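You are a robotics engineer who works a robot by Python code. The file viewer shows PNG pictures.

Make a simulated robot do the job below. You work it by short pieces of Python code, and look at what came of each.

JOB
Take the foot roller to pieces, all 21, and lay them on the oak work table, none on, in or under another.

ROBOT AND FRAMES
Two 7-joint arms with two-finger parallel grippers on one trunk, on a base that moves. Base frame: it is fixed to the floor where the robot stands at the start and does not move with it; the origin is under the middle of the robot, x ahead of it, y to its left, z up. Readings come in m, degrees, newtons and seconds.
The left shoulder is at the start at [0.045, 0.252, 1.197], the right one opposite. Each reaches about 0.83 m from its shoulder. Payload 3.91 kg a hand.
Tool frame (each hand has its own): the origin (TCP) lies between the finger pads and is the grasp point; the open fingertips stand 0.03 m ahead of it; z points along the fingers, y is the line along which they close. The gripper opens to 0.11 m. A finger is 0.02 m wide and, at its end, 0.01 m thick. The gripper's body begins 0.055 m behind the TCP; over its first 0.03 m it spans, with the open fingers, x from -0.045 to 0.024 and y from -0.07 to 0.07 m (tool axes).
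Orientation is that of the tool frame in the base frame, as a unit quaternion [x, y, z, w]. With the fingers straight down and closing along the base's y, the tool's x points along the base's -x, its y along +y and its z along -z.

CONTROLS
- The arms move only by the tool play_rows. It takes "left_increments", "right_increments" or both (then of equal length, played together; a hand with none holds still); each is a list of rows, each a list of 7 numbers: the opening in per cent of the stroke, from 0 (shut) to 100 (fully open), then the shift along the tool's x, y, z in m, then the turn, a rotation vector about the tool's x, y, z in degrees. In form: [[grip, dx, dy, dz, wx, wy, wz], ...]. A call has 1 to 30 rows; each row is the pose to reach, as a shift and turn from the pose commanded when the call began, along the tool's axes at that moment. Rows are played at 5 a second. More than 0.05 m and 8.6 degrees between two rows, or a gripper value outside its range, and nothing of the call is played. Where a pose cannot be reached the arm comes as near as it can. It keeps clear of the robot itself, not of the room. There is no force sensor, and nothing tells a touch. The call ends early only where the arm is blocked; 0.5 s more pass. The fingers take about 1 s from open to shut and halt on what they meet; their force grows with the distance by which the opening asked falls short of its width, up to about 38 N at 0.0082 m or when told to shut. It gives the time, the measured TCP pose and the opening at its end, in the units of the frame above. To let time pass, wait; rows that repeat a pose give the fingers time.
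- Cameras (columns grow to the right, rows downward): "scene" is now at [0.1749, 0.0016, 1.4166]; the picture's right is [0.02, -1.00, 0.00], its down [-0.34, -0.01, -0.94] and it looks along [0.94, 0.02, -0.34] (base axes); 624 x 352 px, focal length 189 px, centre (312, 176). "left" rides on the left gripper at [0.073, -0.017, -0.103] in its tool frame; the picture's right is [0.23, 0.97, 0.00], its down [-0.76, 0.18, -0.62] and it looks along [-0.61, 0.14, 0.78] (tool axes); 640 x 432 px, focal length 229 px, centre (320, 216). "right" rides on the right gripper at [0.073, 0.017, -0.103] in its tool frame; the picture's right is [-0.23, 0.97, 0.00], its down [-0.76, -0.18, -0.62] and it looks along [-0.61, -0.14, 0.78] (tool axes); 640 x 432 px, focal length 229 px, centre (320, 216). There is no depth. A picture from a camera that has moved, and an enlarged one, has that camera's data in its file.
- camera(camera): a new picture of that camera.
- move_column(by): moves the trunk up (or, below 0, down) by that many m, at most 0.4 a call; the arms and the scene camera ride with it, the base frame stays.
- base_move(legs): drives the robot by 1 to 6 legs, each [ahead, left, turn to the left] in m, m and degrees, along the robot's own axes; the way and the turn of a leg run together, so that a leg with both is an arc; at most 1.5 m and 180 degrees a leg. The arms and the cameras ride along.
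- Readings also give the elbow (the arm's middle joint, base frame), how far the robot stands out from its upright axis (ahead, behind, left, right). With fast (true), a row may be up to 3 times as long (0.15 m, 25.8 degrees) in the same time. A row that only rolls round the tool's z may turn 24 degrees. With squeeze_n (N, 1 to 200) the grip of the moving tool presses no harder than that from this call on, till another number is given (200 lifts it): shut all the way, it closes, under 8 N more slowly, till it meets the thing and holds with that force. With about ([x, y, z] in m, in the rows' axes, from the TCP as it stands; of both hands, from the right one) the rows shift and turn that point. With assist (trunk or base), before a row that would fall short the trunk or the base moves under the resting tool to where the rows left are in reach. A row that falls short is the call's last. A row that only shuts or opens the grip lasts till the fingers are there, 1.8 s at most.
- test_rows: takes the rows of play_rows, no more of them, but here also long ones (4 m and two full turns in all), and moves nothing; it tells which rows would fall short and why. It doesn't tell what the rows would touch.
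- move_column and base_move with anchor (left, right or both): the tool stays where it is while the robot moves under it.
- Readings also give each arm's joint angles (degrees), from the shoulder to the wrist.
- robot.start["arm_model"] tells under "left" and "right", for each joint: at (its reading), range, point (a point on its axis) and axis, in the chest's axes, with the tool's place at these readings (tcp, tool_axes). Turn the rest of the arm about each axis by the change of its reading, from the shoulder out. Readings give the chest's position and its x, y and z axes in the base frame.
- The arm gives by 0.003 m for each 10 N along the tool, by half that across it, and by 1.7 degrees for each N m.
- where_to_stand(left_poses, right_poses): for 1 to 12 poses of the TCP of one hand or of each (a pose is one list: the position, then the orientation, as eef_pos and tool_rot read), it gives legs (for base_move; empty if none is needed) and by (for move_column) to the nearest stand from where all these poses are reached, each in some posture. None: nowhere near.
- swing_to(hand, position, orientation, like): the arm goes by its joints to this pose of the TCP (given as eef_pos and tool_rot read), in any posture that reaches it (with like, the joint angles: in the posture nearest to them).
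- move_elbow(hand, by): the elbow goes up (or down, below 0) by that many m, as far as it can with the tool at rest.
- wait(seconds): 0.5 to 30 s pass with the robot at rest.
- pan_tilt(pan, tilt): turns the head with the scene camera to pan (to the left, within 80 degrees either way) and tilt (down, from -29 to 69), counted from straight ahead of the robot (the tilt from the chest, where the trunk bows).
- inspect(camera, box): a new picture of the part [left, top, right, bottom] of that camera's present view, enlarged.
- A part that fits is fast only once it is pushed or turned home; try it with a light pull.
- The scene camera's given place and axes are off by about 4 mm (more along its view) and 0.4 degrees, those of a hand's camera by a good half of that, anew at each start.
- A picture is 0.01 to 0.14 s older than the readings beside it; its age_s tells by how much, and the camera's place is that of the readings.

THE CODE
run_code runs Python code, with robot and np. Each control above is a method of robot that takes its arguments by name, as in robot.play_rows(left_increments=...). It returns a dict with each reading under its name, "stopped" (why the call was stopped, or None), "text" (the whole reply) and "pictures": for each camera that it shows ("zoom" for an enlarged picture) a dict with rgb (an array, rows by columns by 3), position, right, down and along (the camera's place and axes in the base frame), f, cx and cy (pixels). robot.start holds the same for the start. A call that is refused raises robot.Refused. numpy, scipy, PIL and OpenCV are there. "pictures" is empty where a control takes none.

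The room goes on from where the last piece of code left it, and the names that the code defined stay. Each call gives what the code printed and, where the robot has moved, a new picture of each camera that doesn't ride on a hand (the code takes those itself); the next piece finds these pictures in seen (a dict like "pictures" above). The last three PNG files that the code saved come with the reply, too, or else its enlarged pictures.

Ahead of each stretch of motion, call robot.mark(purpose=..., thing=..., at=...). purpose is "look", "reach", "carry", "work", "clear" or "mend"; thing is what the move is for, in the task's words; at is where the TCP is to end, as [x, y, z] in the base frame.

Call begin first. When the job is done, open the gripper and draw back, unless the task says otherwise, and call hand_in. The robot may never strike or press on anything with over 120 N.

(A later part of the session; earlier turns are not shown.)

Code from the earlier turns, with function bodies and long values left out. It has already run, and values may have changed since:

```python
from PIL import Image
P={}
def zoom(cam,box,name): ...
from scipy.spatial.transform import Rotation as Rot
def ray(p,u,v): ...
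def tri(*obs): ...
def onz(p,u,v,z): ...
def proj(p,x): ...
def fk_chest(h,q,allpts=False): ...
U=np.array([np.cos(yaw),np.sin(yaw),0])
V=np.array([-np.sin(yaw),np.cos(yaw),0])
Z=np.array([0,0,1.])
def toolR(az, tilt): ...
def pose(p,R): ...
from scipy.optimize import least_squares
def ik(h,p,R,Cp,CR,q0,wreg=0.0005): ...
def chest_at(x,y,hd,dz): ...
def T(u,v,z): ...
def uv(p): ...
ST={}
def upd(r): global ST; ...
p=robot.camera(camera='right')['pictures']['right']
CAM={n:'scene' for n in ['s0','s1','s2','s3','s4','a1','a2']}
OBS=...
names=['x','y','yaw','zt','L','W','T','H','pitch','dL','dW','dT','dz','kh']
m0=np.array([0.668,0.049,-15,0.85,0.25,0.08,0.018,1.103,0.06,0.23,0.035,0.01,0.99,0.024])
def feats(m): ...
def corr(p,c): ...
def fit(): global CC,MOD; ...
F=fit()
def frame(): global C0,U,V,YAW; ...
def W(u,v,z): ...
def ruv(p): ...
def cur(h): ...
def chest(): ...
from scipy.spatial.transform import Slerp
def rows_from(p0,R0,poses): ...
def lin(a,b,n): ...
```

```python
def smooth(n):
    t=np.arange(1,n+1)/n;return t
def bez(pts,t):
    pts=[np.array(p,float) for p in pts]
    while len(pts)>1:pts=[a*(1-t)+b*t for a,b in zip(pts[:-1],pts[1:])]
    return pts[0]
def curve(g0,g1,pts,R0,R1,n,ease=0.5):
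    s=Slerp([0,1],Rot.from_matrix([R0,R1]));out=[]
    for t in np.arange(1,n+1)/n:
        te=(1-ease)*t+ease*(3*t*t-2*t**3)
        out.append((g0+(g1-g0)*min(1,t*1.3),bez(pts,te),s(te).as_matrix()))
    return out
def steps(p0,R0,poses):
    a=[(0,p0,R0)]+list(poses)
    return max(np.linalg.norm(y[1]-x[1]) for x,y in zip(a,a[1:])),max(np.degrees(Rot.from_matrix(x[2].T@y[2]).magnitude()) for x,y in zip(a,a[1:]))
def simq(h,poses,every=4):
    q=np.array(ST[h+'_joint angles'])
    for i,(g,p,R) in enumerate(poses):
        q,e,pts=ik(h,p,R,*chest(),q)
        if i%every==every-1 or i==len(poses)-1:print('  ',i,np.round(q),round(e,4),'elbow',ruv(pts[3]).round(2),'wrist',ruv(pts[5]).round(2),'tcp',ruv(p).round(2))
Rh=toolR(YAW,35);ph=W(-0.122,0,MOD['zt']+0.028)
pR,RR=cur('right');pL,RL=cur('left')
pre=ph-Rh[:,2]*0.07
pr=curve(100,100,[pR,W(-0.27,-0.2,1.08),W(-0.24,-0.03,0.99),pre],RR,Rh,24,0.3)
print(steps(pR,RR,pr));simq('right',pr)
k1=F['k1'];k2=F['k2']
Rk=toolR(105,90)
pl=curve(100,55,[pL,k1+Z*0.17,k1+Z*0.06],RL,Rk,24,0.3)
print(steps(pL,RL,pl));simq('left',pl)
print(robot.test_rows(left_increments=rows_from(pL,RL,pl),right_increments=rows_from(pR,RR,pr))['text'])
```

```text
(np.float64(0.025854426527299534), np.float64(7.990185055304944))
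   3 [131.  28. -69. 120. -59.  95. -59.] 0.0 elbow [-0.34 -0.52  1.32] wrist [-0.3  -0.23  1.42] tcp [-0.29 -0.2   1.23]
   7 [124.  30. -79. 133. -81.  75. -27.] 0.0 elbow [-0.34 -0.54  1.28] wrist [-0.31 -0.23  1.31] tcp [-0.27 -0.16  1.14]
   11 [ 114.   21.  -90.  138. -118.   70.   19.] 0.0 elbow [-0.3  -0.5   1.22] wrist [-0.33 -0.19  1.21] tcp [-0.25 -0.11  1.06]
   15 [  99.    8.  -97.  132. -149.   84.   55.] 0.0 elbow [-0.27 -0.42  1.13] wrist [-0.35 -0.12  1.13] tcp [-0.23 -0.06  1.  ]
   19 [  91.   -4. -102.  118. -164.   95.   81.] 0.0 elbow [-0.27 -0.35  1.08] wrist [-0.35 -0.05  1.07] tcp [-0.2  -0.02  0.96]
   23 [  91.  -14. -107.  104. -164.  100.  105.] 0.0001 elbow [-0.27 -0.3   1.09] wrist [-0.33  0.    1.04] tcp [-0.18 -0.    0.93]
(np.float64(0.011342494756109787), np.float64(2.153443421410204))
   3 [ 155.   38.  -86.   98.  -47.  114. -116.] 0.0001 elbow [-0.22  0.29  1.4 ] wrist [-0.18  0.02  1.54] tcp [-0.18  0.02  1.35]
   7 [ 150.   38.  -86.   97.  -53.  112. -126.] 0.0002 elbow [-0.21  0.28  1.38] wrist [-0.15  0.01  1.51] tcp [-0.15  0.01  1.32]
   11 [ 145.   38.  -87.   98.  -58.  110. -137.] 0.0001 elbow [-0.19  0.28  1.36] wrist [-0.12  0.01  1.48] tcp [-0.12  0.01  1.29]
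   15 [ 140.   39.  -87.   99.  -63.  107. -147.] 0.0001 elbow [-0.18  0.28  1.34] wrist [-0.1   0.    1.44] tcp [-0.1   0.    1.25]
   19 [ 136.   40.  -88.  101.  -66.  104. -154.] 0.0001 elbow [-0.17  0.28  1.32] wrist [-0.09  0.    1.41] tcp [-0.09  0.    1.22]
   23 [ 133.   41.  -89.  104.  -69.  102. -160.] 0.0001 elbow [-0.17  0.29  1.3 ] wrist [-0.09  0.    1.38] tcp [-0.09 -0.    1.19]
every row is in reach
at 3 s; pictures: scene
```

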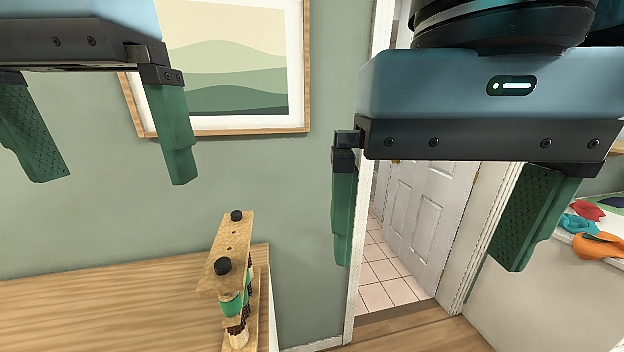

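```python
CMD={'left':(100,)+cur('left'),'right':(100,)+cur('right')}
def play(left=None,right=None,show=True,**kw):
    a={}
    for h,ps in (('left',left),('right',right)):
        if ps:a[h+'_increments']=rows_from(CMD[h][1],CMD[h][2],ps)
    r=upd(robot.play_rows(**a,**kw))
    for h,ps in (('left',left),('right',right)):
        if ps:
            CMD[h]=ps[-1];p,R=cur(h)
            if show:print(h,'tcp',ruv(p),'err mm',(1000*(ruv(p)-ruv(ps[-1][1]))).round(1),'deg',np.degrees(Rot.from_matrix(R@ps[-1][2].T).as_rotvec()).round(2),'open',ST[h+'_opening'],'q',ST[h+'_joint angles'],'elbow',ruv(ST[h+'_elbow']).round(2))
    extra=[k for k in r if k not in robot.start and k!='pictures']
    for k in extra:print(k,r[k])
    return r
def shot(cam,name):
    p=robot.camera(camera=cam)['pictures'][cam];P[name]=p;CAM[name]=cam;Image.fromarray(p['rgb']).save(name+'.png');return p
def zoom(cam,box,name):
    p=robot.inspect(camera=cam,box=[int(b) for b in box])['pictures']['zoom'];P[name]=p;CAM[name]=cam
    Image.fromarray(p['rgb']).save(name+'.png');return p
def PC(name):return corr(P[name],CC[CAM[name]])
robot.mark(purpose='reach',thing='foot roller: near knob and base plate',at=[float(x) for x in pl[-1][1]])
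r=play(pl,pr);print(r['text'])
shot('left','b_l');shot('right','b_r')
```

```text
left tcp [-0.0858  0.0001  1.1873] err mm [0.6 0.1 0.5] deg [-0.   -0.    0.02] open 0.0601 q [134.2, 41.2, -90.2, 103.9, -68.1, 100.8, -160.2] elbow [-0.17  0.29  1.31]
right tcp [-0.1788 -0.002   0.9295] err mm [ 0.5 -2.  -1.3] deg [-0.12  0.33 -0.08] open 0.1105 q [98.5, -16.1, -111.7, 104.5, -156.4, 97.3, 113.6] elbow [-0.26 -0.29  1.12]
left joints allow a turn about the tool's z of [10.0, -350.0]
right joints allow a turn about the tool's z of [60.0, -10.0]
clock: 8.4
left_eef_pos: [0.5809, 0.0722, 1.1873]
left_tool_rot: [0.609, 0.794, 0.0, 0.0]
left_opening: 0.0601
left_joint angles: [134.2, 41.2, -90.2, 103.9, -68.1, 100.8, -160.2]
left_elbow: [0.575, 0.372, 1.3099]
right_eef_pos: [0.4906, 0.0947, 0.9295]
right_tool_rot: [0.88, -0.118, 0.455, 0.063]
right_opening: 0.1105
right_joint angles: [98.5, -16.1, -111.7, 104.5, -156.4, 97.3, 113.6]
right_elbow: [0.3337, -0.1598, 1.1234]
left joints allow a turn about the tool's z of: [10.0, -350.0]
right joints allow a turn about the tool's z of: [60.0, -10.0]
trunk travel left (down, up): [-0.454, 0.06]
robot x, y, heading: [0.099, 0.1286, -29.9]
stands out: [0.5, 0.28, 0.514, 0.32]
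chest position: [0.1228, 0.1172, 1.2058]
chest axes: [[0.8145, -0.4702, -0.3398], [0.5, 0.866, -0.0001], [0.2944, -0.1698, 0.9405]]
head pan, tilt: [2.6, 21.5]
at 8 s; pictures: scene, b_l.png, b_r.png
```

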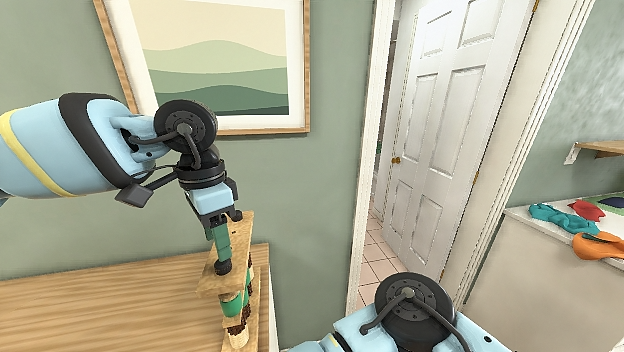

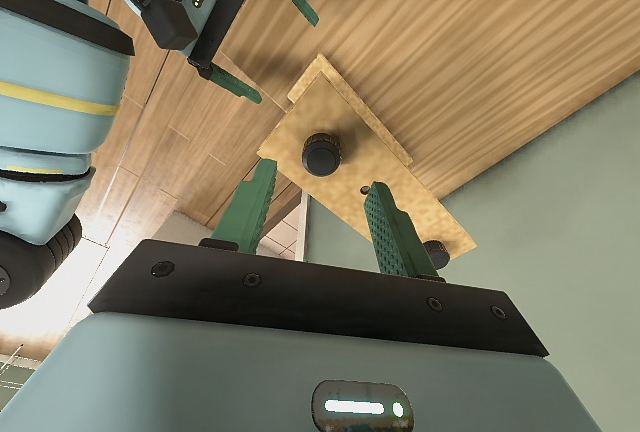

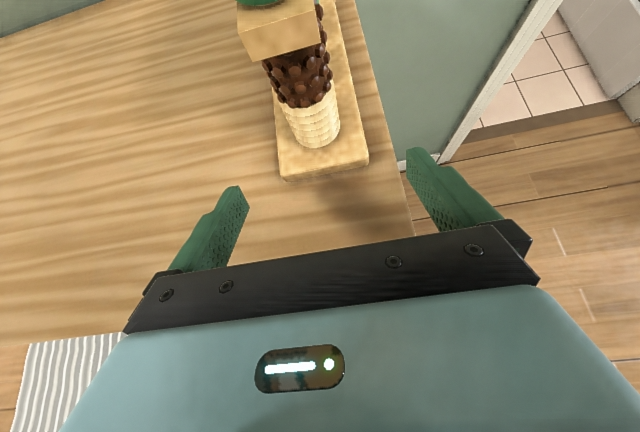

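```python
from PIL import ImageDraw
zoom('left',[245,45,425,205],'b1');zoom('right',[225,0,405,195],'b2');zoom('left',[380,180,500,280],'b3')
for n in ['b1','b2','b3']:
    print(n,{k:tuple(int(a) for a in proj(PC(n),F[k]).round()) for k in F if 0<proj(PC(n),F[k])[0]<640 and 0<proj(PC(n),F[k])[1]<432})
```

```text
b1 {'tNL': (285, 78), 'tNLb': (284, 69), 'tNR': (111, 292), 'tNRb': (121, 272), 'bNL': (282, 21), 'bNLb': (281, 19), 'bNR': (190, 139), 'bNRb': (193, 134), 'bFL': (534, 314), 'bFLb': (526, 304), 'bFR': (444, 383), 'bFRb': (439, 372), 'dNL': (264, 105), 'dNLb': (264, 100), 'dNR': (212, 169), 'dNRb': (214, 162), 'dFL': (552, 411), 'dFLb': (544, 399), 'h1': (284, 282), 'h2': (402, 390), 'k1': (285, 314)}
b2 {'bNL': (230, 387), 'bNLb': (245, 404), 'bNR': (433, 343), 'bNRb': (432, 364), 'bFLb': (207, 6), 'dNL': (123, 55), 'dNLb': (158, 120), 'dNRb': (317, 73)}
b3 {'tFL': (479, 283), 'tFLb': (448, 241), 'tFR': (219, 416), 'tFRb': (202, 373), 'bFR': (65, 30), 'bFRb': (58, 13), 'dFL': (237, 74), 'dFLb': (225, 55), 'dFR': (157, 129), 'dFRb': (147, 109), 'h3': (149, 179), 'h4': (272, 291), 'k2': (306, 357)}
at 8 s; pictures: b1.png, b2.png, b3.png
```

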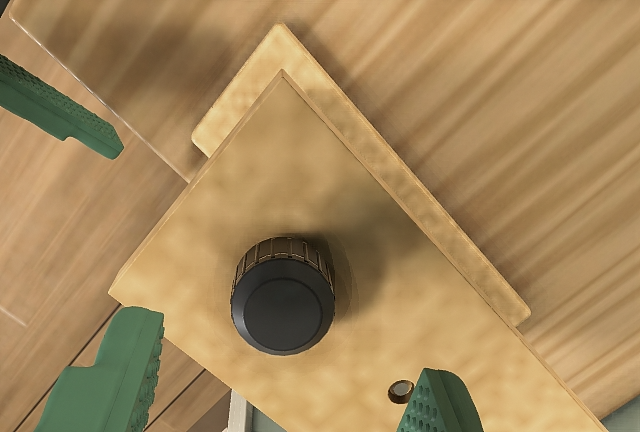

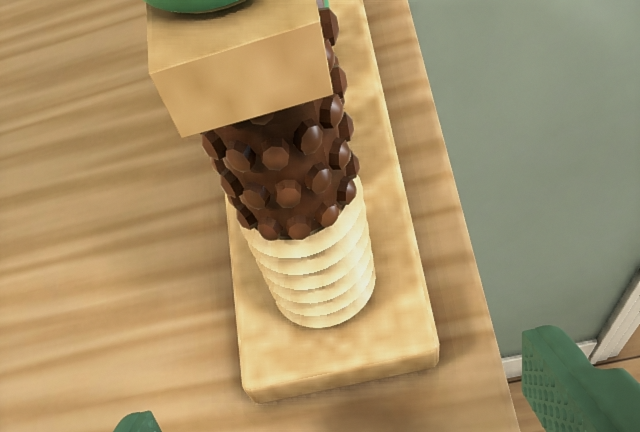

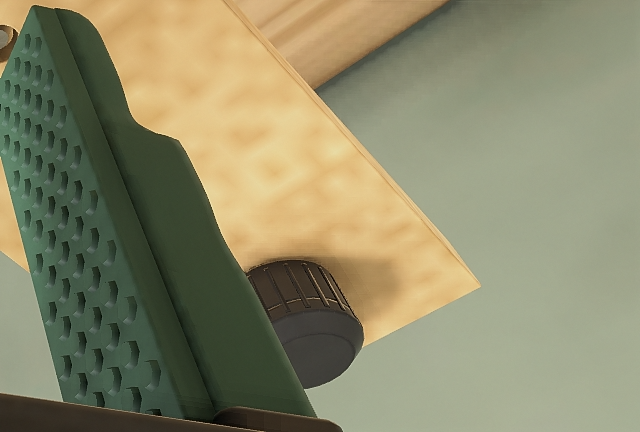

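```python
OBS['b1']=dict(tNL=(282,78),tNLb=(282,69),tNR=(108,293),tNRb=(119,272),bNL=(280,23),bNR=(192,140),bFL=(531,316),h2=(401,391),k1=(282,314))
OBS['b2']=dict(bNL=(241,386),bNLb=(254,404),bNR=(440,345),bNRb=(437,368),dNL=(151,73),dNLb=(183,136),dNRb=(333,95),dNR=(320,21))
OBS['b3']=dict(tFL=(481,287))
F=fit();frame()
for n in OBS:print(n,{k:tuple(int(a) for a in (proj(PC(n),F[k])-w).round()) for k,w in OBS[n].items()})
print('knob dia',np.linalg.norm(onz(PC('b1'),231,307,MOD['H']+0.019)-onz(PC('b1'),335,307,MOD['H']+0.019)))
print('table corner',ruv(onz(PC('a_left'),282,63,MOD['zt'])),ruv(onz(PC('a_left'),584,221,MOD['zt'])),ruv(onz(PC('a1'),454,168,MOD['zt'])),ruv(onz(PC('s3'),29,191,MOD['zt'])))
```

```text
{'x': (0.6631, 0.001), 'y': (0.0488, 0.0007), 'yaw': (-15.3626, 0.1541), 'zt': (0.8613, 0.0017), 'L': (0.2479, 0.0012), 'W': (0.0794, 0.0004), 'T': (0.0168, 0.0005), 'H': (1.1032, 0.0014), 'pitch': (0.0576, 0.0004), 'dL': (0.2266, 0.0016), 'dW': (0.0342, 0.0004), 'dT': (0.0137, 0.0004), 'dz': (0.9875, 0.0016), 'kh': (0.0226, 0.0007)}
{'scene': array([-0.0004,  0.0005,  0.0044, -0.5877,  0.0706,  0.1016]), 'left': array([ 0.0003, -0.0016,  0.0013,  0.0224, -0.1648,  0.1106]), 'right': array([-0.0012,  0.0007, -0.0053, -0.0007,  0.1706, -0.0552])}
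rms px 1.6919692058933042
s1 {'tNL': (-1, 0), 'tNR': (-2, -1), 'tFL': (0, -1), 'tFR': (0, -1), 'h2': (0, -1), 'h3': (-1, -1), 'k1': (0, 1), 'k2': (-1, 0)}
s2 {'bNL': (-3, 2), 'bNR': (-2, 7), 'bNLb': (-2, 1), 'bNRb': (2, 5), 'dNL': (0, 0), 'dNR': (-5, 2), 'dNLb': (0, 0), 'dNRb': (1, 2)}
s4 {'tNL': (-1, -1), 'tNR': (1, 1), 'tNLb': (-1, -1), 'tNRb': (2, 0), 'bFR': (1, -3)}
l1 {'tNL': (-3, 0), 'tNR': (-4, 0), 'tNLb': (-1, 0), 'tNRb': (0, 1), 'h2': (0, 0), 'k1': (-4, 4), 'bNL': (0, 0), 'bNR': (-3, 1)}
r1 {'bNR': (4, 0), 'dNR': (3, -2), 'tNR': (2, -6), 'bFR': (1, 1)}
a1 {'tFL': (1, 0), 'tFR': (1, 0), 'tNR': (-1, 1), 'h2': (2, 0), 'h3': (1, 1), 'k1': (1, 1), 'k2': (0, 0), 'bFR': (1, -4)}
a2 {'tNL': (0, 0), 'tNLb': (2, -1), 'tNR': (0, -2), 'tNRb': (0, -1), 'dNL': (2, 0), 'dNR': (-3, -1), 'dNLb': (3, 1), 'dNRb': (2, -1)}
a3 {'tNL': (-1, 0), 'tNR': (0, -1), 'tNLb': (-1, 0), 'tNRb': (0, 0), 'dNLb': (1, 0), 'dNRb': (2, 0), 'dNL': (1, 0), 'dNR': (0, 1), 'bNL': (1, 0), 'bNR': (1, 2)}
a4 {'tFL': (-1, -2), 'tFR': (1, -2), 'h2': (0, -1), 'h3': (0, -2), 'k1': (-1, -2), 'k2': (0, 4)}
a5 {'tNL': (0, 1), 'tNLb': (-4, -1), 'tNR': (1, 1), 'tNRb': (1, 2), 'bNL': (1, -3), 'bNR': (7, 1), 'dNL': (-1, 0), 'dNLb': (-2, -1), 'dNR': (0, 0), 'dNRb': (-1, 0), 'h2': (0, 0), 'k1': (-2, 1)}
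b1 {'tNL': (0, 0), 'tNLb': (0, 1), 'tNR': (1, 0), 'tNRb': (0, 0), 'bNL': (1, -1), 'bNR': (-2, 0), 'bFL': (3, -2), 'h2': (0, 1), 'k1': (0, 1)}
b2 {'bNL': (-1, 2), 'bNLb': (0, 1), 'bNR': (0, 1), 'bNRb': (2, -1), 'dNL': (-1, 0), 'dNLb': (-1, 0), 'dNRb': (0, -2), 'dNR': (0, 0)}
b3 {'tFL': (-1, -1)}
knob dia 0.029789994146945907
table corner [-0.2366 -0.0644  0.8613] [0.253  0.9289 0.8613] [ 0.255  -0.0639  0.8613] [-0.2366  0.9303  0.8613]
at 8 s; pictures: none, as the robot has not moved
```

```python
Rh=toolR(YAW,35);ph=W(-0.122,0.0008,MOD['zt']+0.030)
robot.mark(purpose='reach',thing='foot roller base plate, to steady it',at=[float(x) for x in ph])
a=CMD['right']
ps=curve(100,92,[a[1],ph],a[2],Rh,4,1.0)+[(0,ph,Rh)]
r=play(right=ps,squeeze_n=30)
shot('right','c_r');zoom('left',[245,45,425,205],'c1')
print({k:tuple(int(a) for a in proj(PC('c1'),F[k]).round()) for k in OBS['b1']})
```

```text
right tcp [-0.1208 -0.0007  0.8902] err mm [ 1.2 -1.5 -1.1] deg [-0.33  0.26 -0.11] open 0.0797 q [95.8, -15.8, -114.4, 91.7, -159.1, 85.7, 110.4] elbow [-0.26 -0.29  1.11]
right joints allow a turn about the tool's z of [60.0, -10.0]
{'tNL': (282, 78), 'tNLb': (282, 70), 'tNR': (108, 293), 'tNRb': (119, 272), 'bNL': (281, 22), 'bNR': (190, 140), 'bFL': (534, 315), 'h2': (401, 392), 'k1': (282, 315)}
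at 11 s; pictures: scene, c_r.png, c1.png
```

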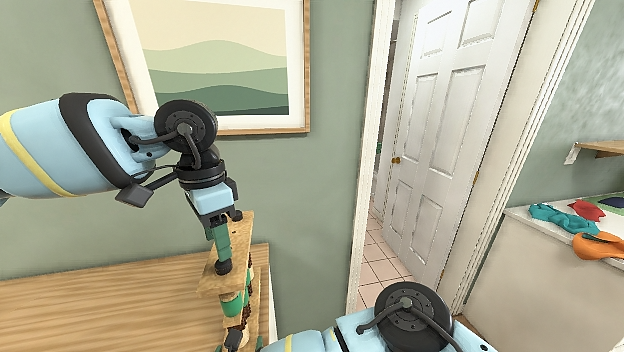

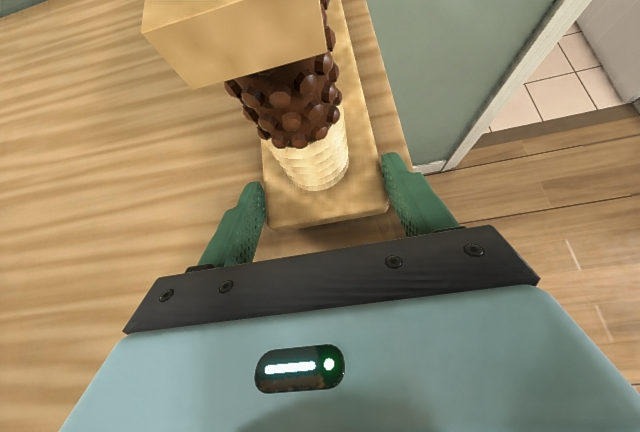

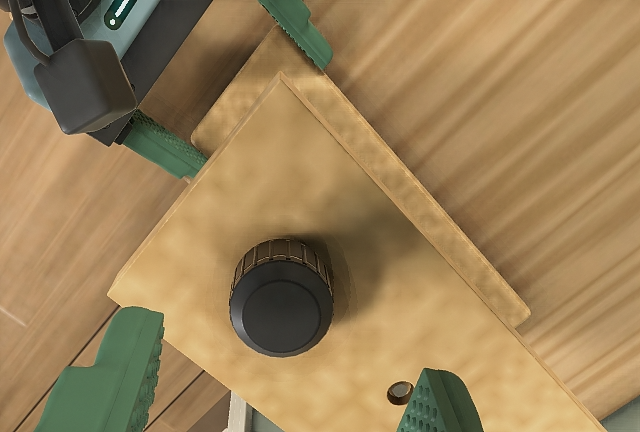

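```python
robot.mark(purpose='look',thing='foot roller',at=[float(x) for x in CMD['left'][1]])
r=upd(robot.pan_tilt(pan=35,tilt=42));print(r['head pan, tilt'],r.get('cut short'))
g1=F['h1']+Z*0.0335-0.0005*V
robot.mark(purpose='reach',thing='near knob of the foot roller',at=[float(x) for x in g1])
a=CMD['left']
r=play(left=curve(55,40,[a[1],g1],a[2],a[2],4,1.0)+[(0,g1,a[2])],squeeze_n=25)
zoom('left',[235,135,415,265],'d0')
def Rz(d):return Rot.from_euler('z',d,degrees=True).as_matrix()
robot.mark(purpose='work',thing='unscrew the near knob',at=[float(x) for x in g1])
a=CMD['left']
r=play(left=[(0,a[1],Rz(d)@a[2]) for d in (12,30,50,70,90)])
zoom('left',[235,135,415,265],'d1')
shot('right','d_r')
```

```text
[34.9, 41.9] None
left tcp [-0.0874 -0.0021  1.1379] err mm [-1.  -1.6  1.2] deg [-0.02  0.16  0.02] open 0.0287 q [129.1, 42.6, -91.6, 108.2, -72.8, 96.4, -158.6] elbow [-0.16  0.29  1.28]
left joints allow a turn about the tool's z of [10.0, -350.0]
left tcp [-0.0874 -0.0018  1.1382] err mm [-1.  -1.3  1.5] deg [-0.14  0.21  0.06] open 0.0287 q [137.1, 42.1, -101.6, 108.4, -68.8, 90.4, -70.6] elbow [-0.17  0.3   1.31]
left joints allow a turn about the tool's z of [100.0, -260.0]
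at 16 s; pictures: scene, d0.png, d1.png, d_r.png
```

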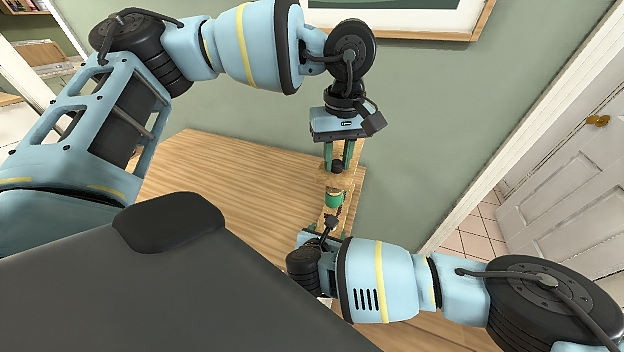

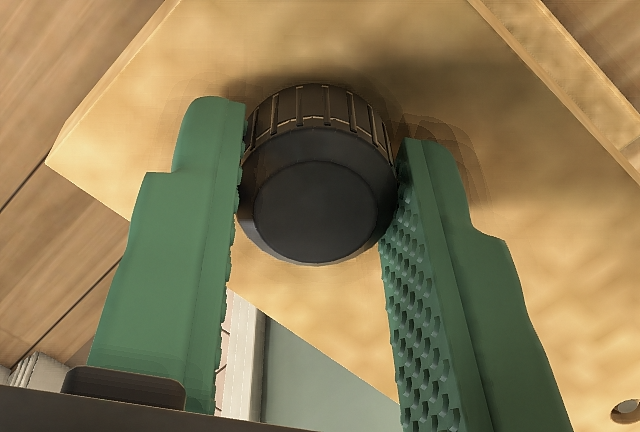

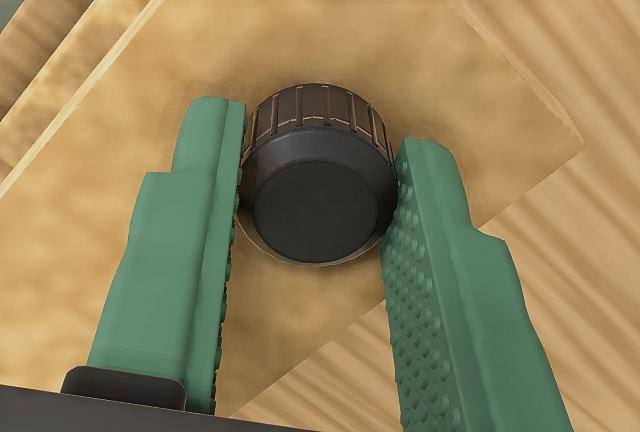

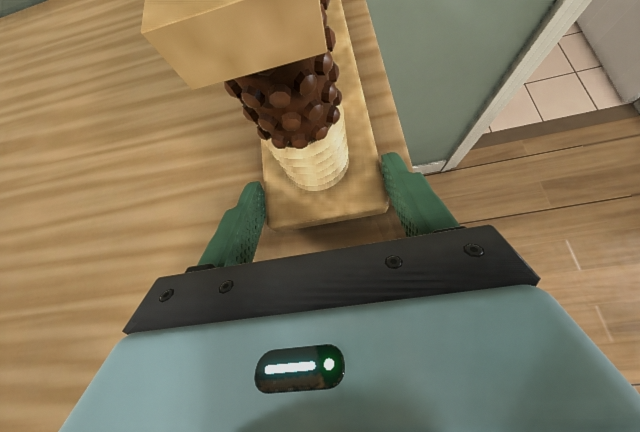

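```python
a=CMD['left']
r=play(left=[(0,a[1]+Z*0.001*d/245,Rz(d)@a[2]) for d in np.linspace(0,245,12)[1:]])
zoom('left',[235,135,415,265],'d2')
q=proj(dict(seen['scene']),F['k1']);print(q)
zoom('scene',[q[0]-36,q[1]-18,q[0]+36,q[1]+30],'d3')
```

```text
left tcp [-0.0866 -0.0008  1.1375] err mm [-0.2 -0.3 -0.2] deg [-0.16  0.01  0.34] open 0.0287 q [152.2, 37.4, -121.3, 108.3, -59.5, 78.4, 168.9] elbow [-0.2   0.28  1.38]
left joints allow a turn about the tool's z of [350.0, -20.0]
[336.5461 165.0396]
at 18 s; pictures: scene, d2.png, d3.png
```

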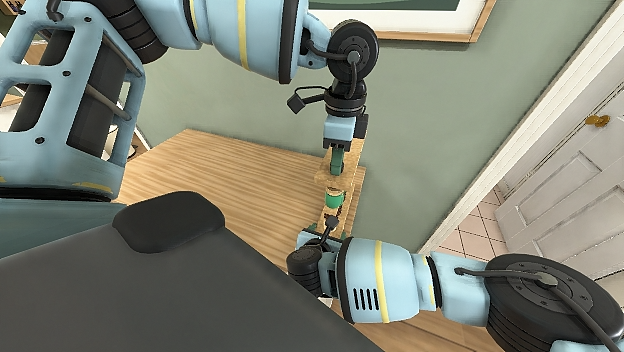

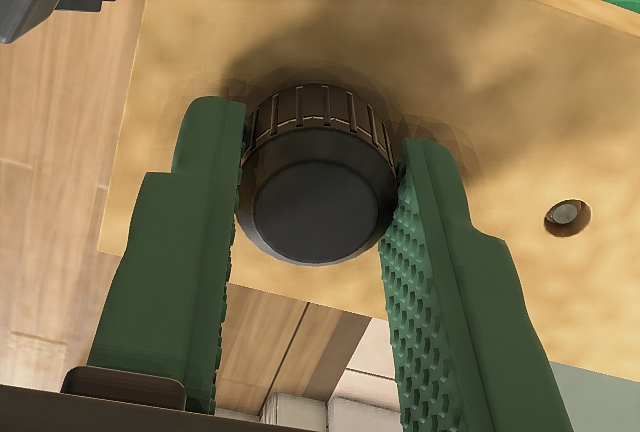

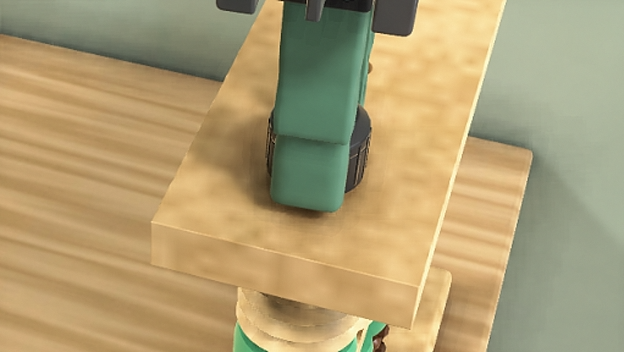

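```python
print(proj(PC('d2'),F['h2']),proj(PC('d2'),F['tNL']))
a=CMD['left']
robot.mark(purpose='work',thing='light pull on the near knob',at=[float(x) for x in a[1]+Z*0.003])
r=play(left=[(0,a[1]+Z*0.003,a[2])])
zoom('left',[235,135,415,265],'d4')
zoom('scene',[q[0]-36,q[1]-18,q[0]+36,q[1]+30],'d5')
print(proj(PC('d4'),F['h2']),proj(PC('d4'),F['tNL']))
```

```text
[557.5283 213.6598] [ 159.8938 -140.0269]
left tcp [-0.0865 -0.0006  1.1376] err mm [-0.2 -0.1 -3.1] deg [-0.16  0.01  0.43] open 0.0287 q [152.3, 37.4, -121.2, 108.3, -59.5, 78.4, 168.9] elbow [-0.2   0.28  1.38]
left joints allow a turn about the tool's z of [350.0, -20.0]
[557.2689 214.4142] [ 160.3462 -139.2976]
at 19 s; pictures: scene, d4.png, d5.png
```

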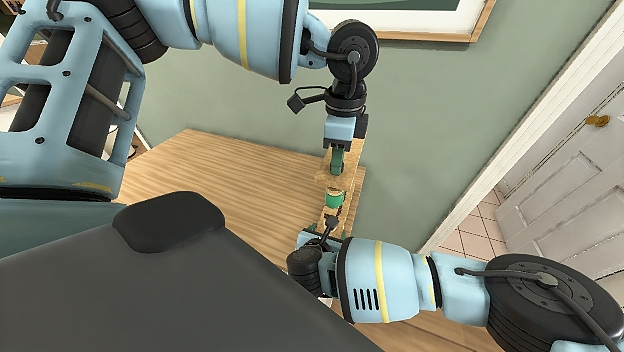

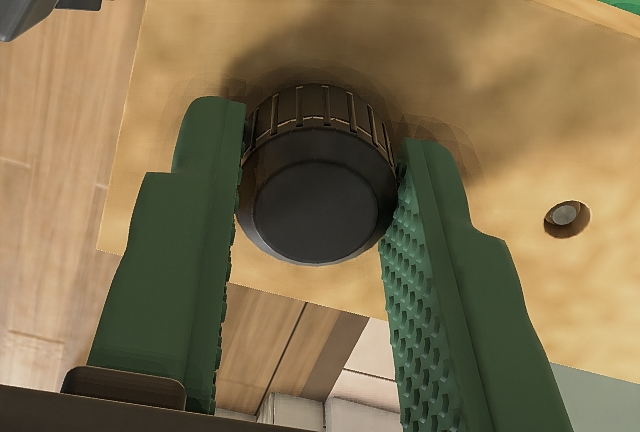

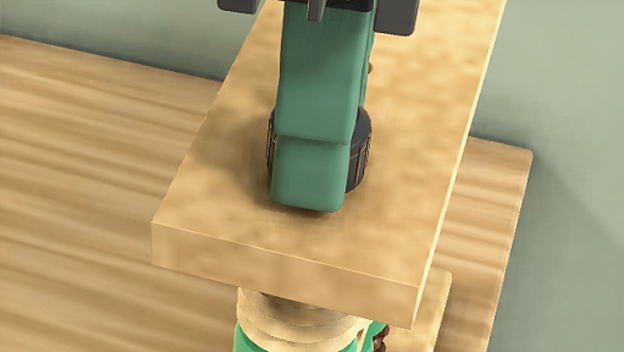

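```python
import cv2
def crop(name,c,r=24,s=8):
    im=np.pad(P[name]['rgb'],((r,r),(r,r),(0,0)));x,y=c
    return cv2.resize(im[y:y+2*r,x:x+2*r],None,fx=s,fy=s,interpolation=cv2.INTER_CUBIC)
Image.fromarray(np.vstack([np.hstack([crop('d0',(45,164)),crop('d0',(624,412))]),np.hstack([crop('d2',(97,251)),crop('d2',(567,218))])])).save('cmp.png')
def depth(name,a,b,dist):
    p=PC(name);z=MOD['H'];A=onz(p,*a,z);B=onz(p,*b,z);h=p['position'][2]-z
    return h*dist/np.linalg.norm(A-B)
dist=np.linalg.norm(F['h2']-F['tNR'])
print(depth('d0',(45,164),(628,411),dist),depth('d2',(97,251),(567,218),dist))
```

```text
0.088093771908225 0.13477186939327362
at 19 s; pictures: cmp.png
```

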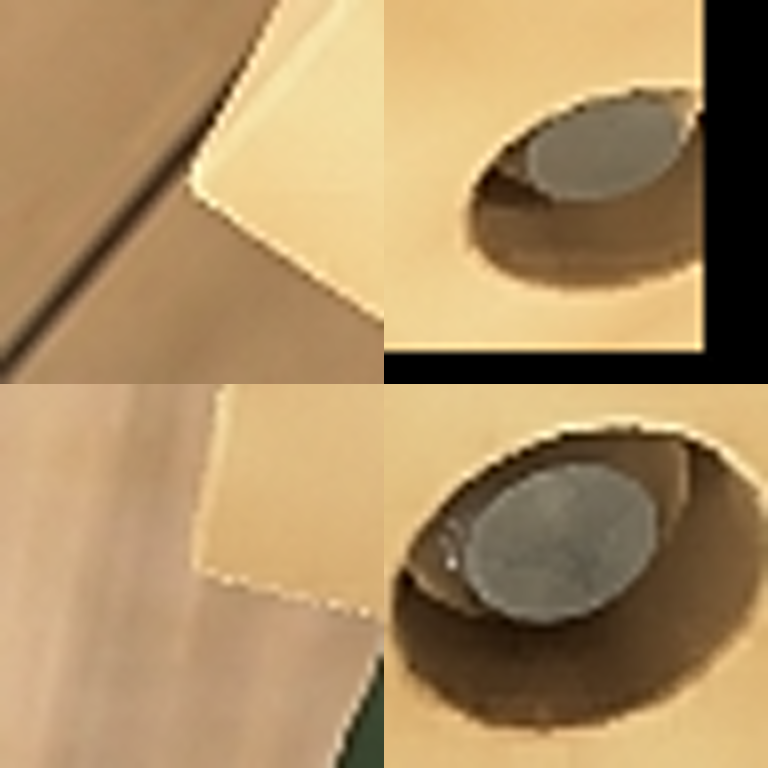

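```python
def ortho(name,z,ur,vr,res=0.0002):
    p=PC(name);uu,vv=np.meshgrid(np.arange(ur[0],ur[1],res),np.arange(vr[1],vr[0],-res))
    X=C0+uu[...,None]*U+vv[...,None]*V+z*Z-p['position'];w=X@p['along']
    mx=(p['cx']+p['f']*(X@p['right'])/w-0.5).astype('f4');my=(p['cy']+p['f']*(X@p['down'])/w-0.5).astype('f4')
    return cv2.remap(p['rgb'],mx,my,cv2.INTER_LINEAR)
zoom('left',[215,110,455,275],'d6')
ims=[ortho(n,MOD['H'],(-0.135,0.045),(-0.05,0.05),0.0003) for n in ['c1','d0','d1','d6']]
for im in ims:
    for u in (-0.124,):im[:,int((u+0.135)/0.0003)]=(255,0,0)
    for v in (-0.0397,0.0397):im[int((0.05-v)/0.0003)]=(255,0,0)
Image.fromarray(np.vstack([np.hstack(ims[:2]),np.hstack(ims[2:])])).save('cmp.png')
```

```text
at 19 s; pictures: d6.png, cmp.png
```

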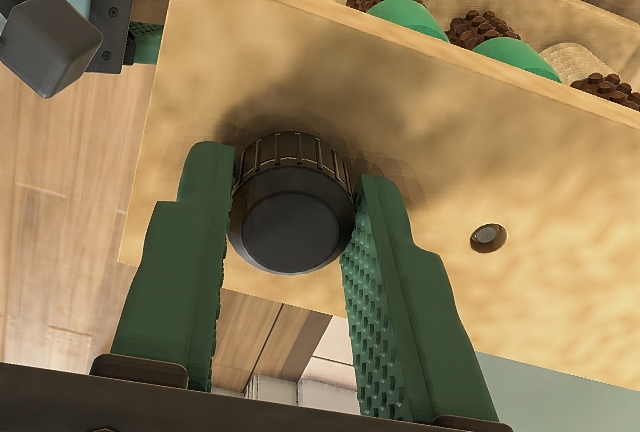

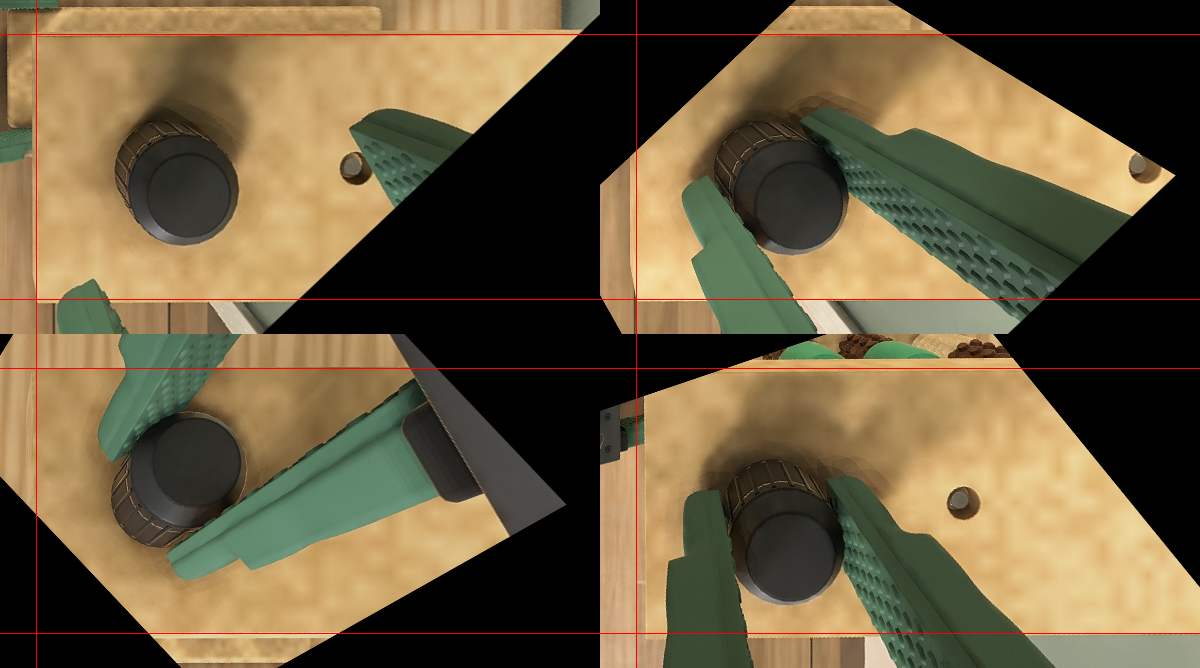

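```python
def match(n1,n2,pts,res=0.0002,hs=28,sr=25):
    ur=(-0.135,0.045);vr=(-0.05,0.05)
    A,B=[cv2.cvtColor(ortho(n,MOD['H'],ur,vr,res),cv2.COLOR_RGB2GRAY).astype('f4') for n in (n1,n2)]
    f=lambda I:cv2.GaussianBlur(I,(0,0),1.5)-cv2.GaussianBlur(I,(0,0),10)
    A,B=f(A),f(B);out=[]
    for u,v in pts:
        x=int((u-ur[0])/res);y=int((vr[1]-v)/res)
        c=cv2.matchTemplate(B[y-hs-sr:y+hs+sr,x-hs-sr:x+hs+sr],A[y-hs:y+hs,x-hs:x+hs],cv2.TM_CCOEFF_NORMED)
        _,m,_,l=cv2.minMaxLoc(c)
        if 0<l[0]<2*sr and 0<l[1]<2*sr and m>0.75:
            dx=(c[l[1],l[0]+1]-c[l[1],l[0]-1])/(2*(2*m-c[l[1],l[0]+1]-c[l[1],l[0]-1]));dy=(c[l[1]+1,l[0]]-c[l[1]-1,l[0]])/(2*(2*m-c[l[1]+1,l[0]]-c[l[1]-1,l[0]]))
            out.append((u,v,(l[0]+dx-sr)*res*1000,-(l[1]+dy-sr)*res*1000,m))
    return np.array(out)
pts=[(u,v) for u in np.arange(-0.115,0.03,0.012) for v in (-0.03,-0.015,0,0.015,0.03)]
print(match('d0','d6',pts));print(match('c1','d6',pts));print(match('c1','d0',pts))
print(P['d0']['position'],P['d6']['position'])
```

```text
[[-0.079   0.     -2.3276 -4.8144  0.8342]
 [-0.067  -0.015  -1.1491 -4.6917  0.8715]
 [-0.019   0.015   2.8172 -0.5358  0.9571]
 [ 0.017   0.     -0.6197 -3.4016  0.8197]
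 [ 0.017   0.03    3.1267  4.3257  0.9762]
 [ 0.029   0.015  -2.8038 -1.4072  0.969 ]]
[[-0.115   0.015   2.3797 -0.3932  0.8993]
 [-0.103   0.03    2.4222 -1.4178  0.8267]
 [-0.091   0.03    2.789  -1.1268  0.7624]
 [-0.079   0.03    2.5083 -0.4742  0.8505]
 [-0.067   0.03    2.686  -0.4477  0.8663]
 [-0.043   0.03    1.9625 -0.9223  0.7749]
 [-0.031   0.      2.1406 -0.1536  0.9024]
 [-0.031   0.03    2.3945 -0.5726  0.9027]
 [-0.019   0.03    2.1065 -0.4947  0.8345]]
[[-0.091   0.015  -4.1488 -2.5795  0.822 ]
 [-0.079  -0.015   2.0462 -3.1632  0.9459]
 [-0.079   0.      3.2175 -2.4553  0.8507]
 [-0.067  -0.015   2.8406 -2.2802  0.8934]
 [-0.055  -0.03   -0.9097  0.4457  0.8478]
 [-0.055   0.03   -0.276  -0.017   0.794 ]
 [-0.043   0.03   -0.6936 -0.2355  0.8297]]
[0.5423 0.1366 1.2393] [0.5753 0.1455 1.2405]
at 19 s; pictures: none, as the robot has not moved
```

```python
a=CMD['left'];g1=a[1]-Z*0.003
robot.mark(purpose='work',thing='wind the wrist back for the next turn of the near knob',at=[float(x) for x in g1])
r=play(left=[(42,g1,a[2])]+[(42,g1,Rz(-d)@a[2]) for d in np.linspace(0,335,16)[1:]])
zoom('left',[235,135,415,265],'e0')
zoom('scene',[q[0]-36,q[1]-18,q[0]+36,q[1]+30],'e1')
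print(P['e0']['position'])
Image.fromarray(np.vstack([P['d0']['rgb'],P['e0']['rgb']])).save('cmp.png')
```

```text
left tcp [-0.0869 -0.0009  1.1384] err mm [-0.5 -0.4  0.7] deg [ 0.23  0.11 -0.05] open 0.0456 q [123.1, 42.4, -84.5, 108.0, -75.6, 100.7, -157.7] elbow [-0.16  0.29  1.26]
left joints allow a turn about the tool's z of [10.0, -350.0]
[0.5448 0.1364 1.2415]
at 22 s; pictures: scene, e0.png, e1.png, cmp.png
```

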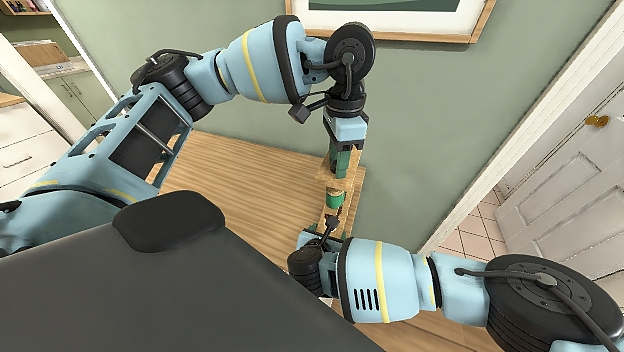

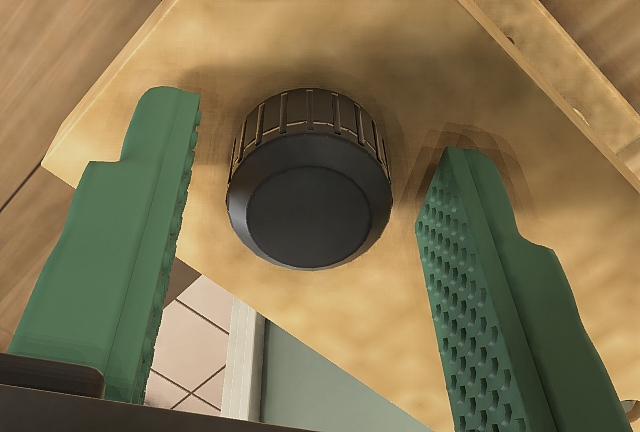

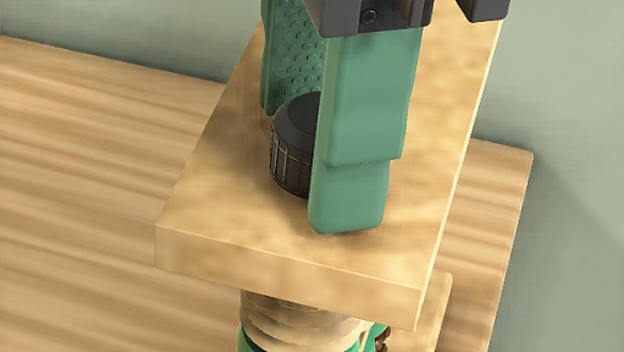

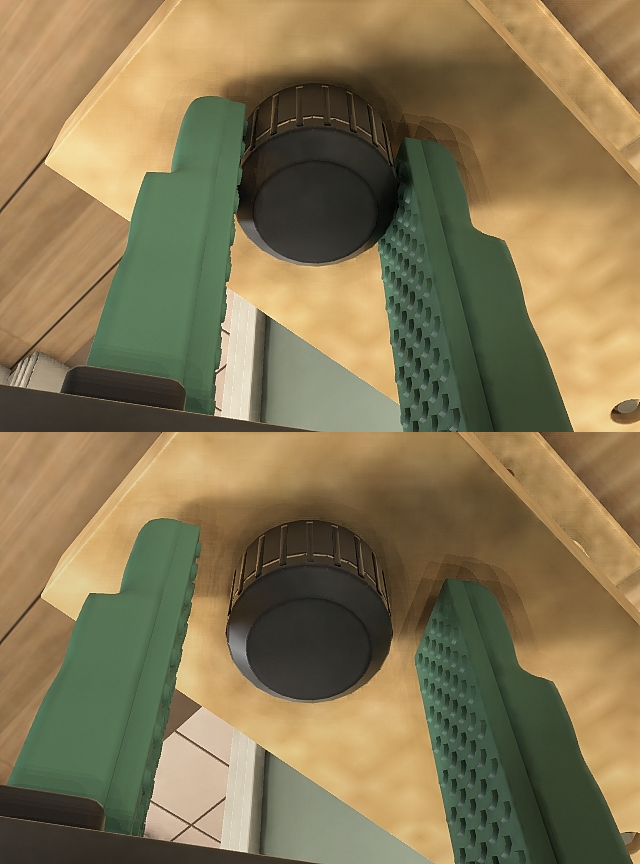

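```python
def turn(rise,deg=338,sq=25):
    a=CMD['left']
    r=play(left=[(0,a[1],a[2])]+[(0,a[1]+Z*rise*d/deg,Rz(d)@a[2]) for d in np.linspace(0,deg,16)[1:]],squeeze_n=sq)
    return r
robot.mark(purpose='work',thing='unscrew the near knob',at=[float(x) for x in g1+Z*0.004])
r=turn(0.0045)
zoom('left',[235,135,415,265],'e2')
zoom('scene',[q[0]-36,q[1]-18,q[0]+36,q[1]+30],'e3')
```

```text
left tcp [-0.0867  0.001   1.14  ] err mm [-0.3  1.5 -2.2] deg [-0.    0.    0.19] open 0.0288 q [153.0, 37.1, -122.1, 108.2, -58.8, 78.0, 171.2] elbow [-0.2   0.28  1.38]
left joints allow a turn about the tool's z of [350.0, -10.0]
at 27 s; pictures: scene, e2.png, e3.png
```

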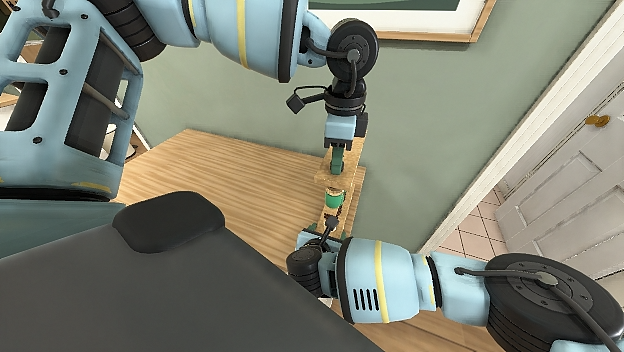

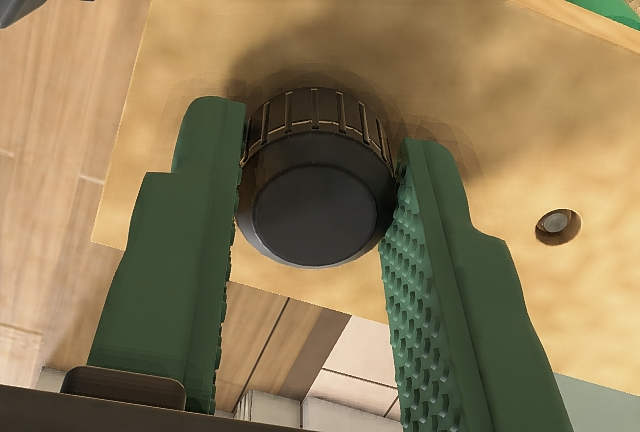

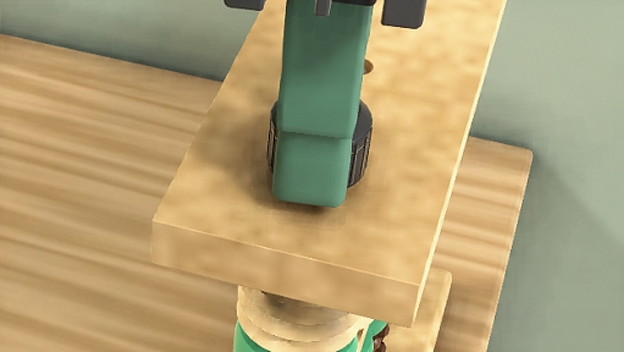

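```python
def windback(pos,deg=338):
    a=CMD['left']
    return play(left=[(42,pos,a[2])]+[(42,pos,Rz(-d)@a[2]) for d in np.linspace(0,deg,16)[1:]])
g1=W(-0.0866,0.0,1.140)
robot.mark(purpose='work',thing='unscrew the near knob',at=[float(x) for x in g1+Z*0.005])
r=windback(g1)
zoom('scene',[q[0]-36,q[1]-18,q[0]+36,q[1]+30],'e4')
r=turn(0.005)
zoom('left',[235,135,415,265],'e5')
zoom('scene',[q[0]-36,q[1]-18,q[0]+36,q[1]+30],'e6')
```

```text
left tcp [-0.086   0.0005  1.1403] err mm [0.6 0.5 0.3] deg [-0.11  0.23 -0.05] open 0.0459 q [123.2, 42.6, -84.5, 108.0, -75.5, 100.5, -157.8] elbow [-0.16  0.29  1.27]
left joints allow a turn about the tool's z of [10.0, -350.0]
left tcp [-0.0876  0.0005  1.1417] err mm [-1.   0.5 -3.3] deg [-0.08  0.09 -0.13] open 0.0288 q [152.9, 37.6, -121.2, 108.1, -58.9, 78.8, 170.9] elbow [-0.2   0.28  1.37]
left joints allow a turn about the tool's z of [350.0, -10.0]
at 35 s; pictures: scene, e4.png, e5.png, e6.png
```

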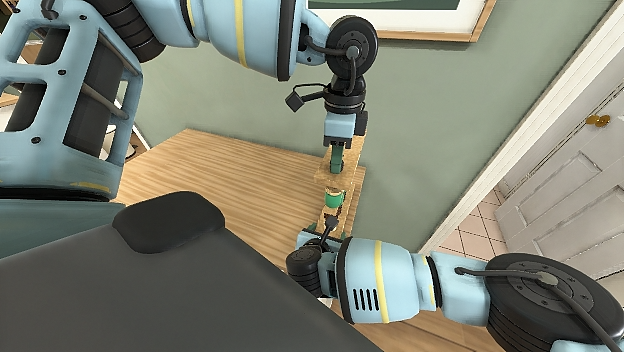

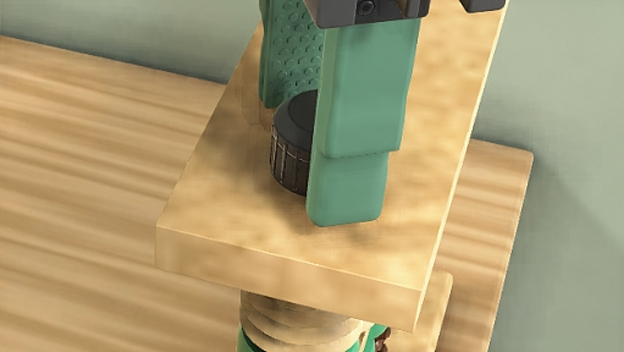

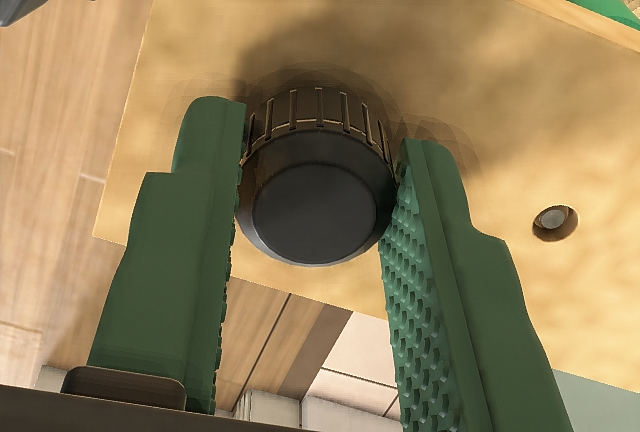

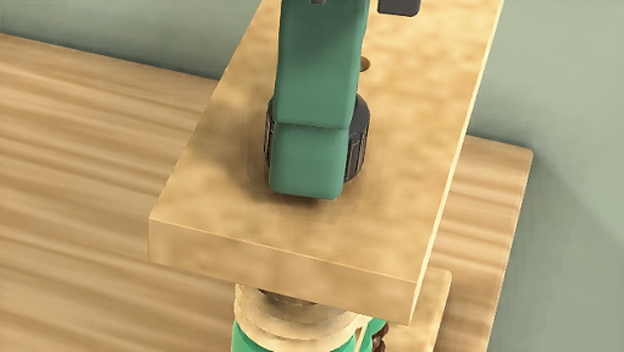

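```python
g1=W(-0.0866,0.0,1.1412)
robot.mark(purpose='work',thing='unscrew the near knob',at=[float(x) for x in g1+Z*0.004])
r=windback(g1)
zoom('scene',[q[0]-36,q[1]-18,q[0]+36,q[1]+30],'e4')
r=turn(0.004)
zoom('left',[235,135,415,265],'e5')
zoom('scene',[q[0]-36,q[1]-18,q[0]+36,q[1]+30],'e6')
```

```text
left tcp [-0.0877  0.0011  1.1417] err mm [-1.1  1.1  0.5] deg [-0.25  0.05 -0.3 ] open 0.0459 q [124.7, 42.7, -85.0, 108.1, -74.8, 100.4, -158.0] elbow [-0.16  0.29  1.27]
left joints allow a turn about the tool's z of [10.0, -350.0]
left tcp [-0.0863 -0.0005  1.1434] err mm [ 0.3 -0.5 -1.8] deg [0.26 0.23 0.27] open 0.0283 q [153.7, 37.0, -122.0, 107.8, -58.2, 78.8, 171.0] elbow [-0.2   0.28  1.38]
left joints allow a turn about the tool's z of [350.0, -10.0]
at 43 s; pictures: scene, e4.png, e5.png, e6.png
```

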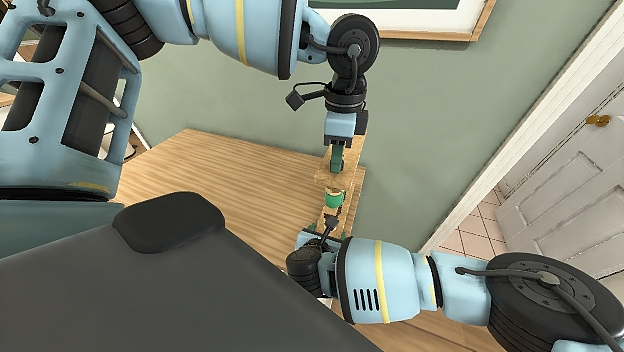

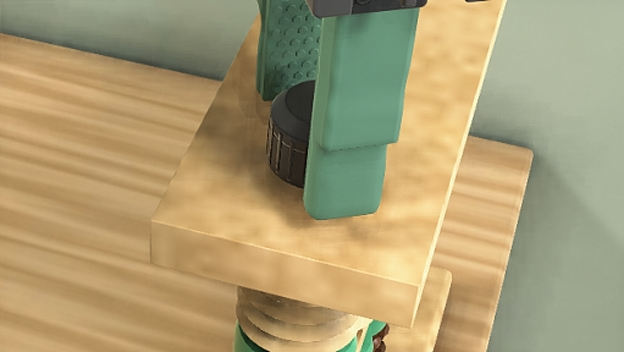

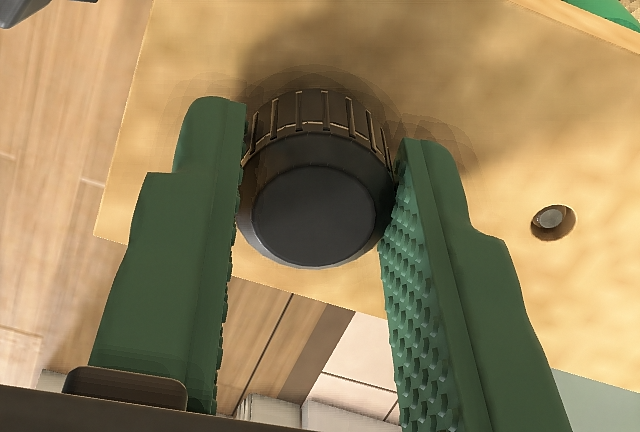

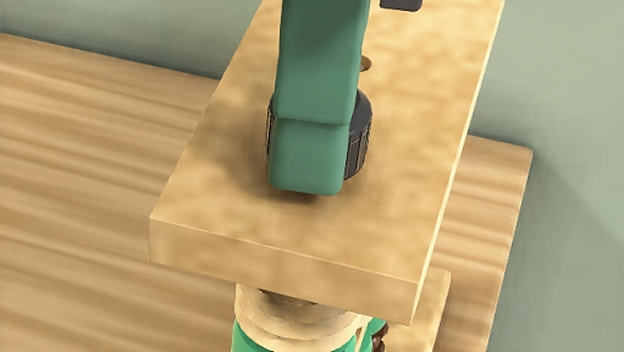

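```python
a=CMD['left']
robot.mark(purpose='work',thing='light pull on the near knob',at=[float(x) for x in a[1]+Z*0.0025])
r=play(left=[(0,a[1]+Z*0.0025,a[2])])
zoom('left',[235,135,415,265],'e5')
zoom('scene',[q[0]-36,q[1]-18,q[0]+36,q[1]+30],'e6')
```

```text
left tcp [-0.086  -0.0004  1.1437] err mm [ 0.6 -0.4 -4. ] deg [0.26 0.23 0.19] open 0.0283 q [153.7, 37.0, -121.9, 107.7, -58.2, 78.9, 170.9] elbow [-0.2   0.28  1.38]
left joints allow a turn about the tool's z of [350.0, -10.0]
at 43 s; pictures: scene, e5.png, e6.png
```

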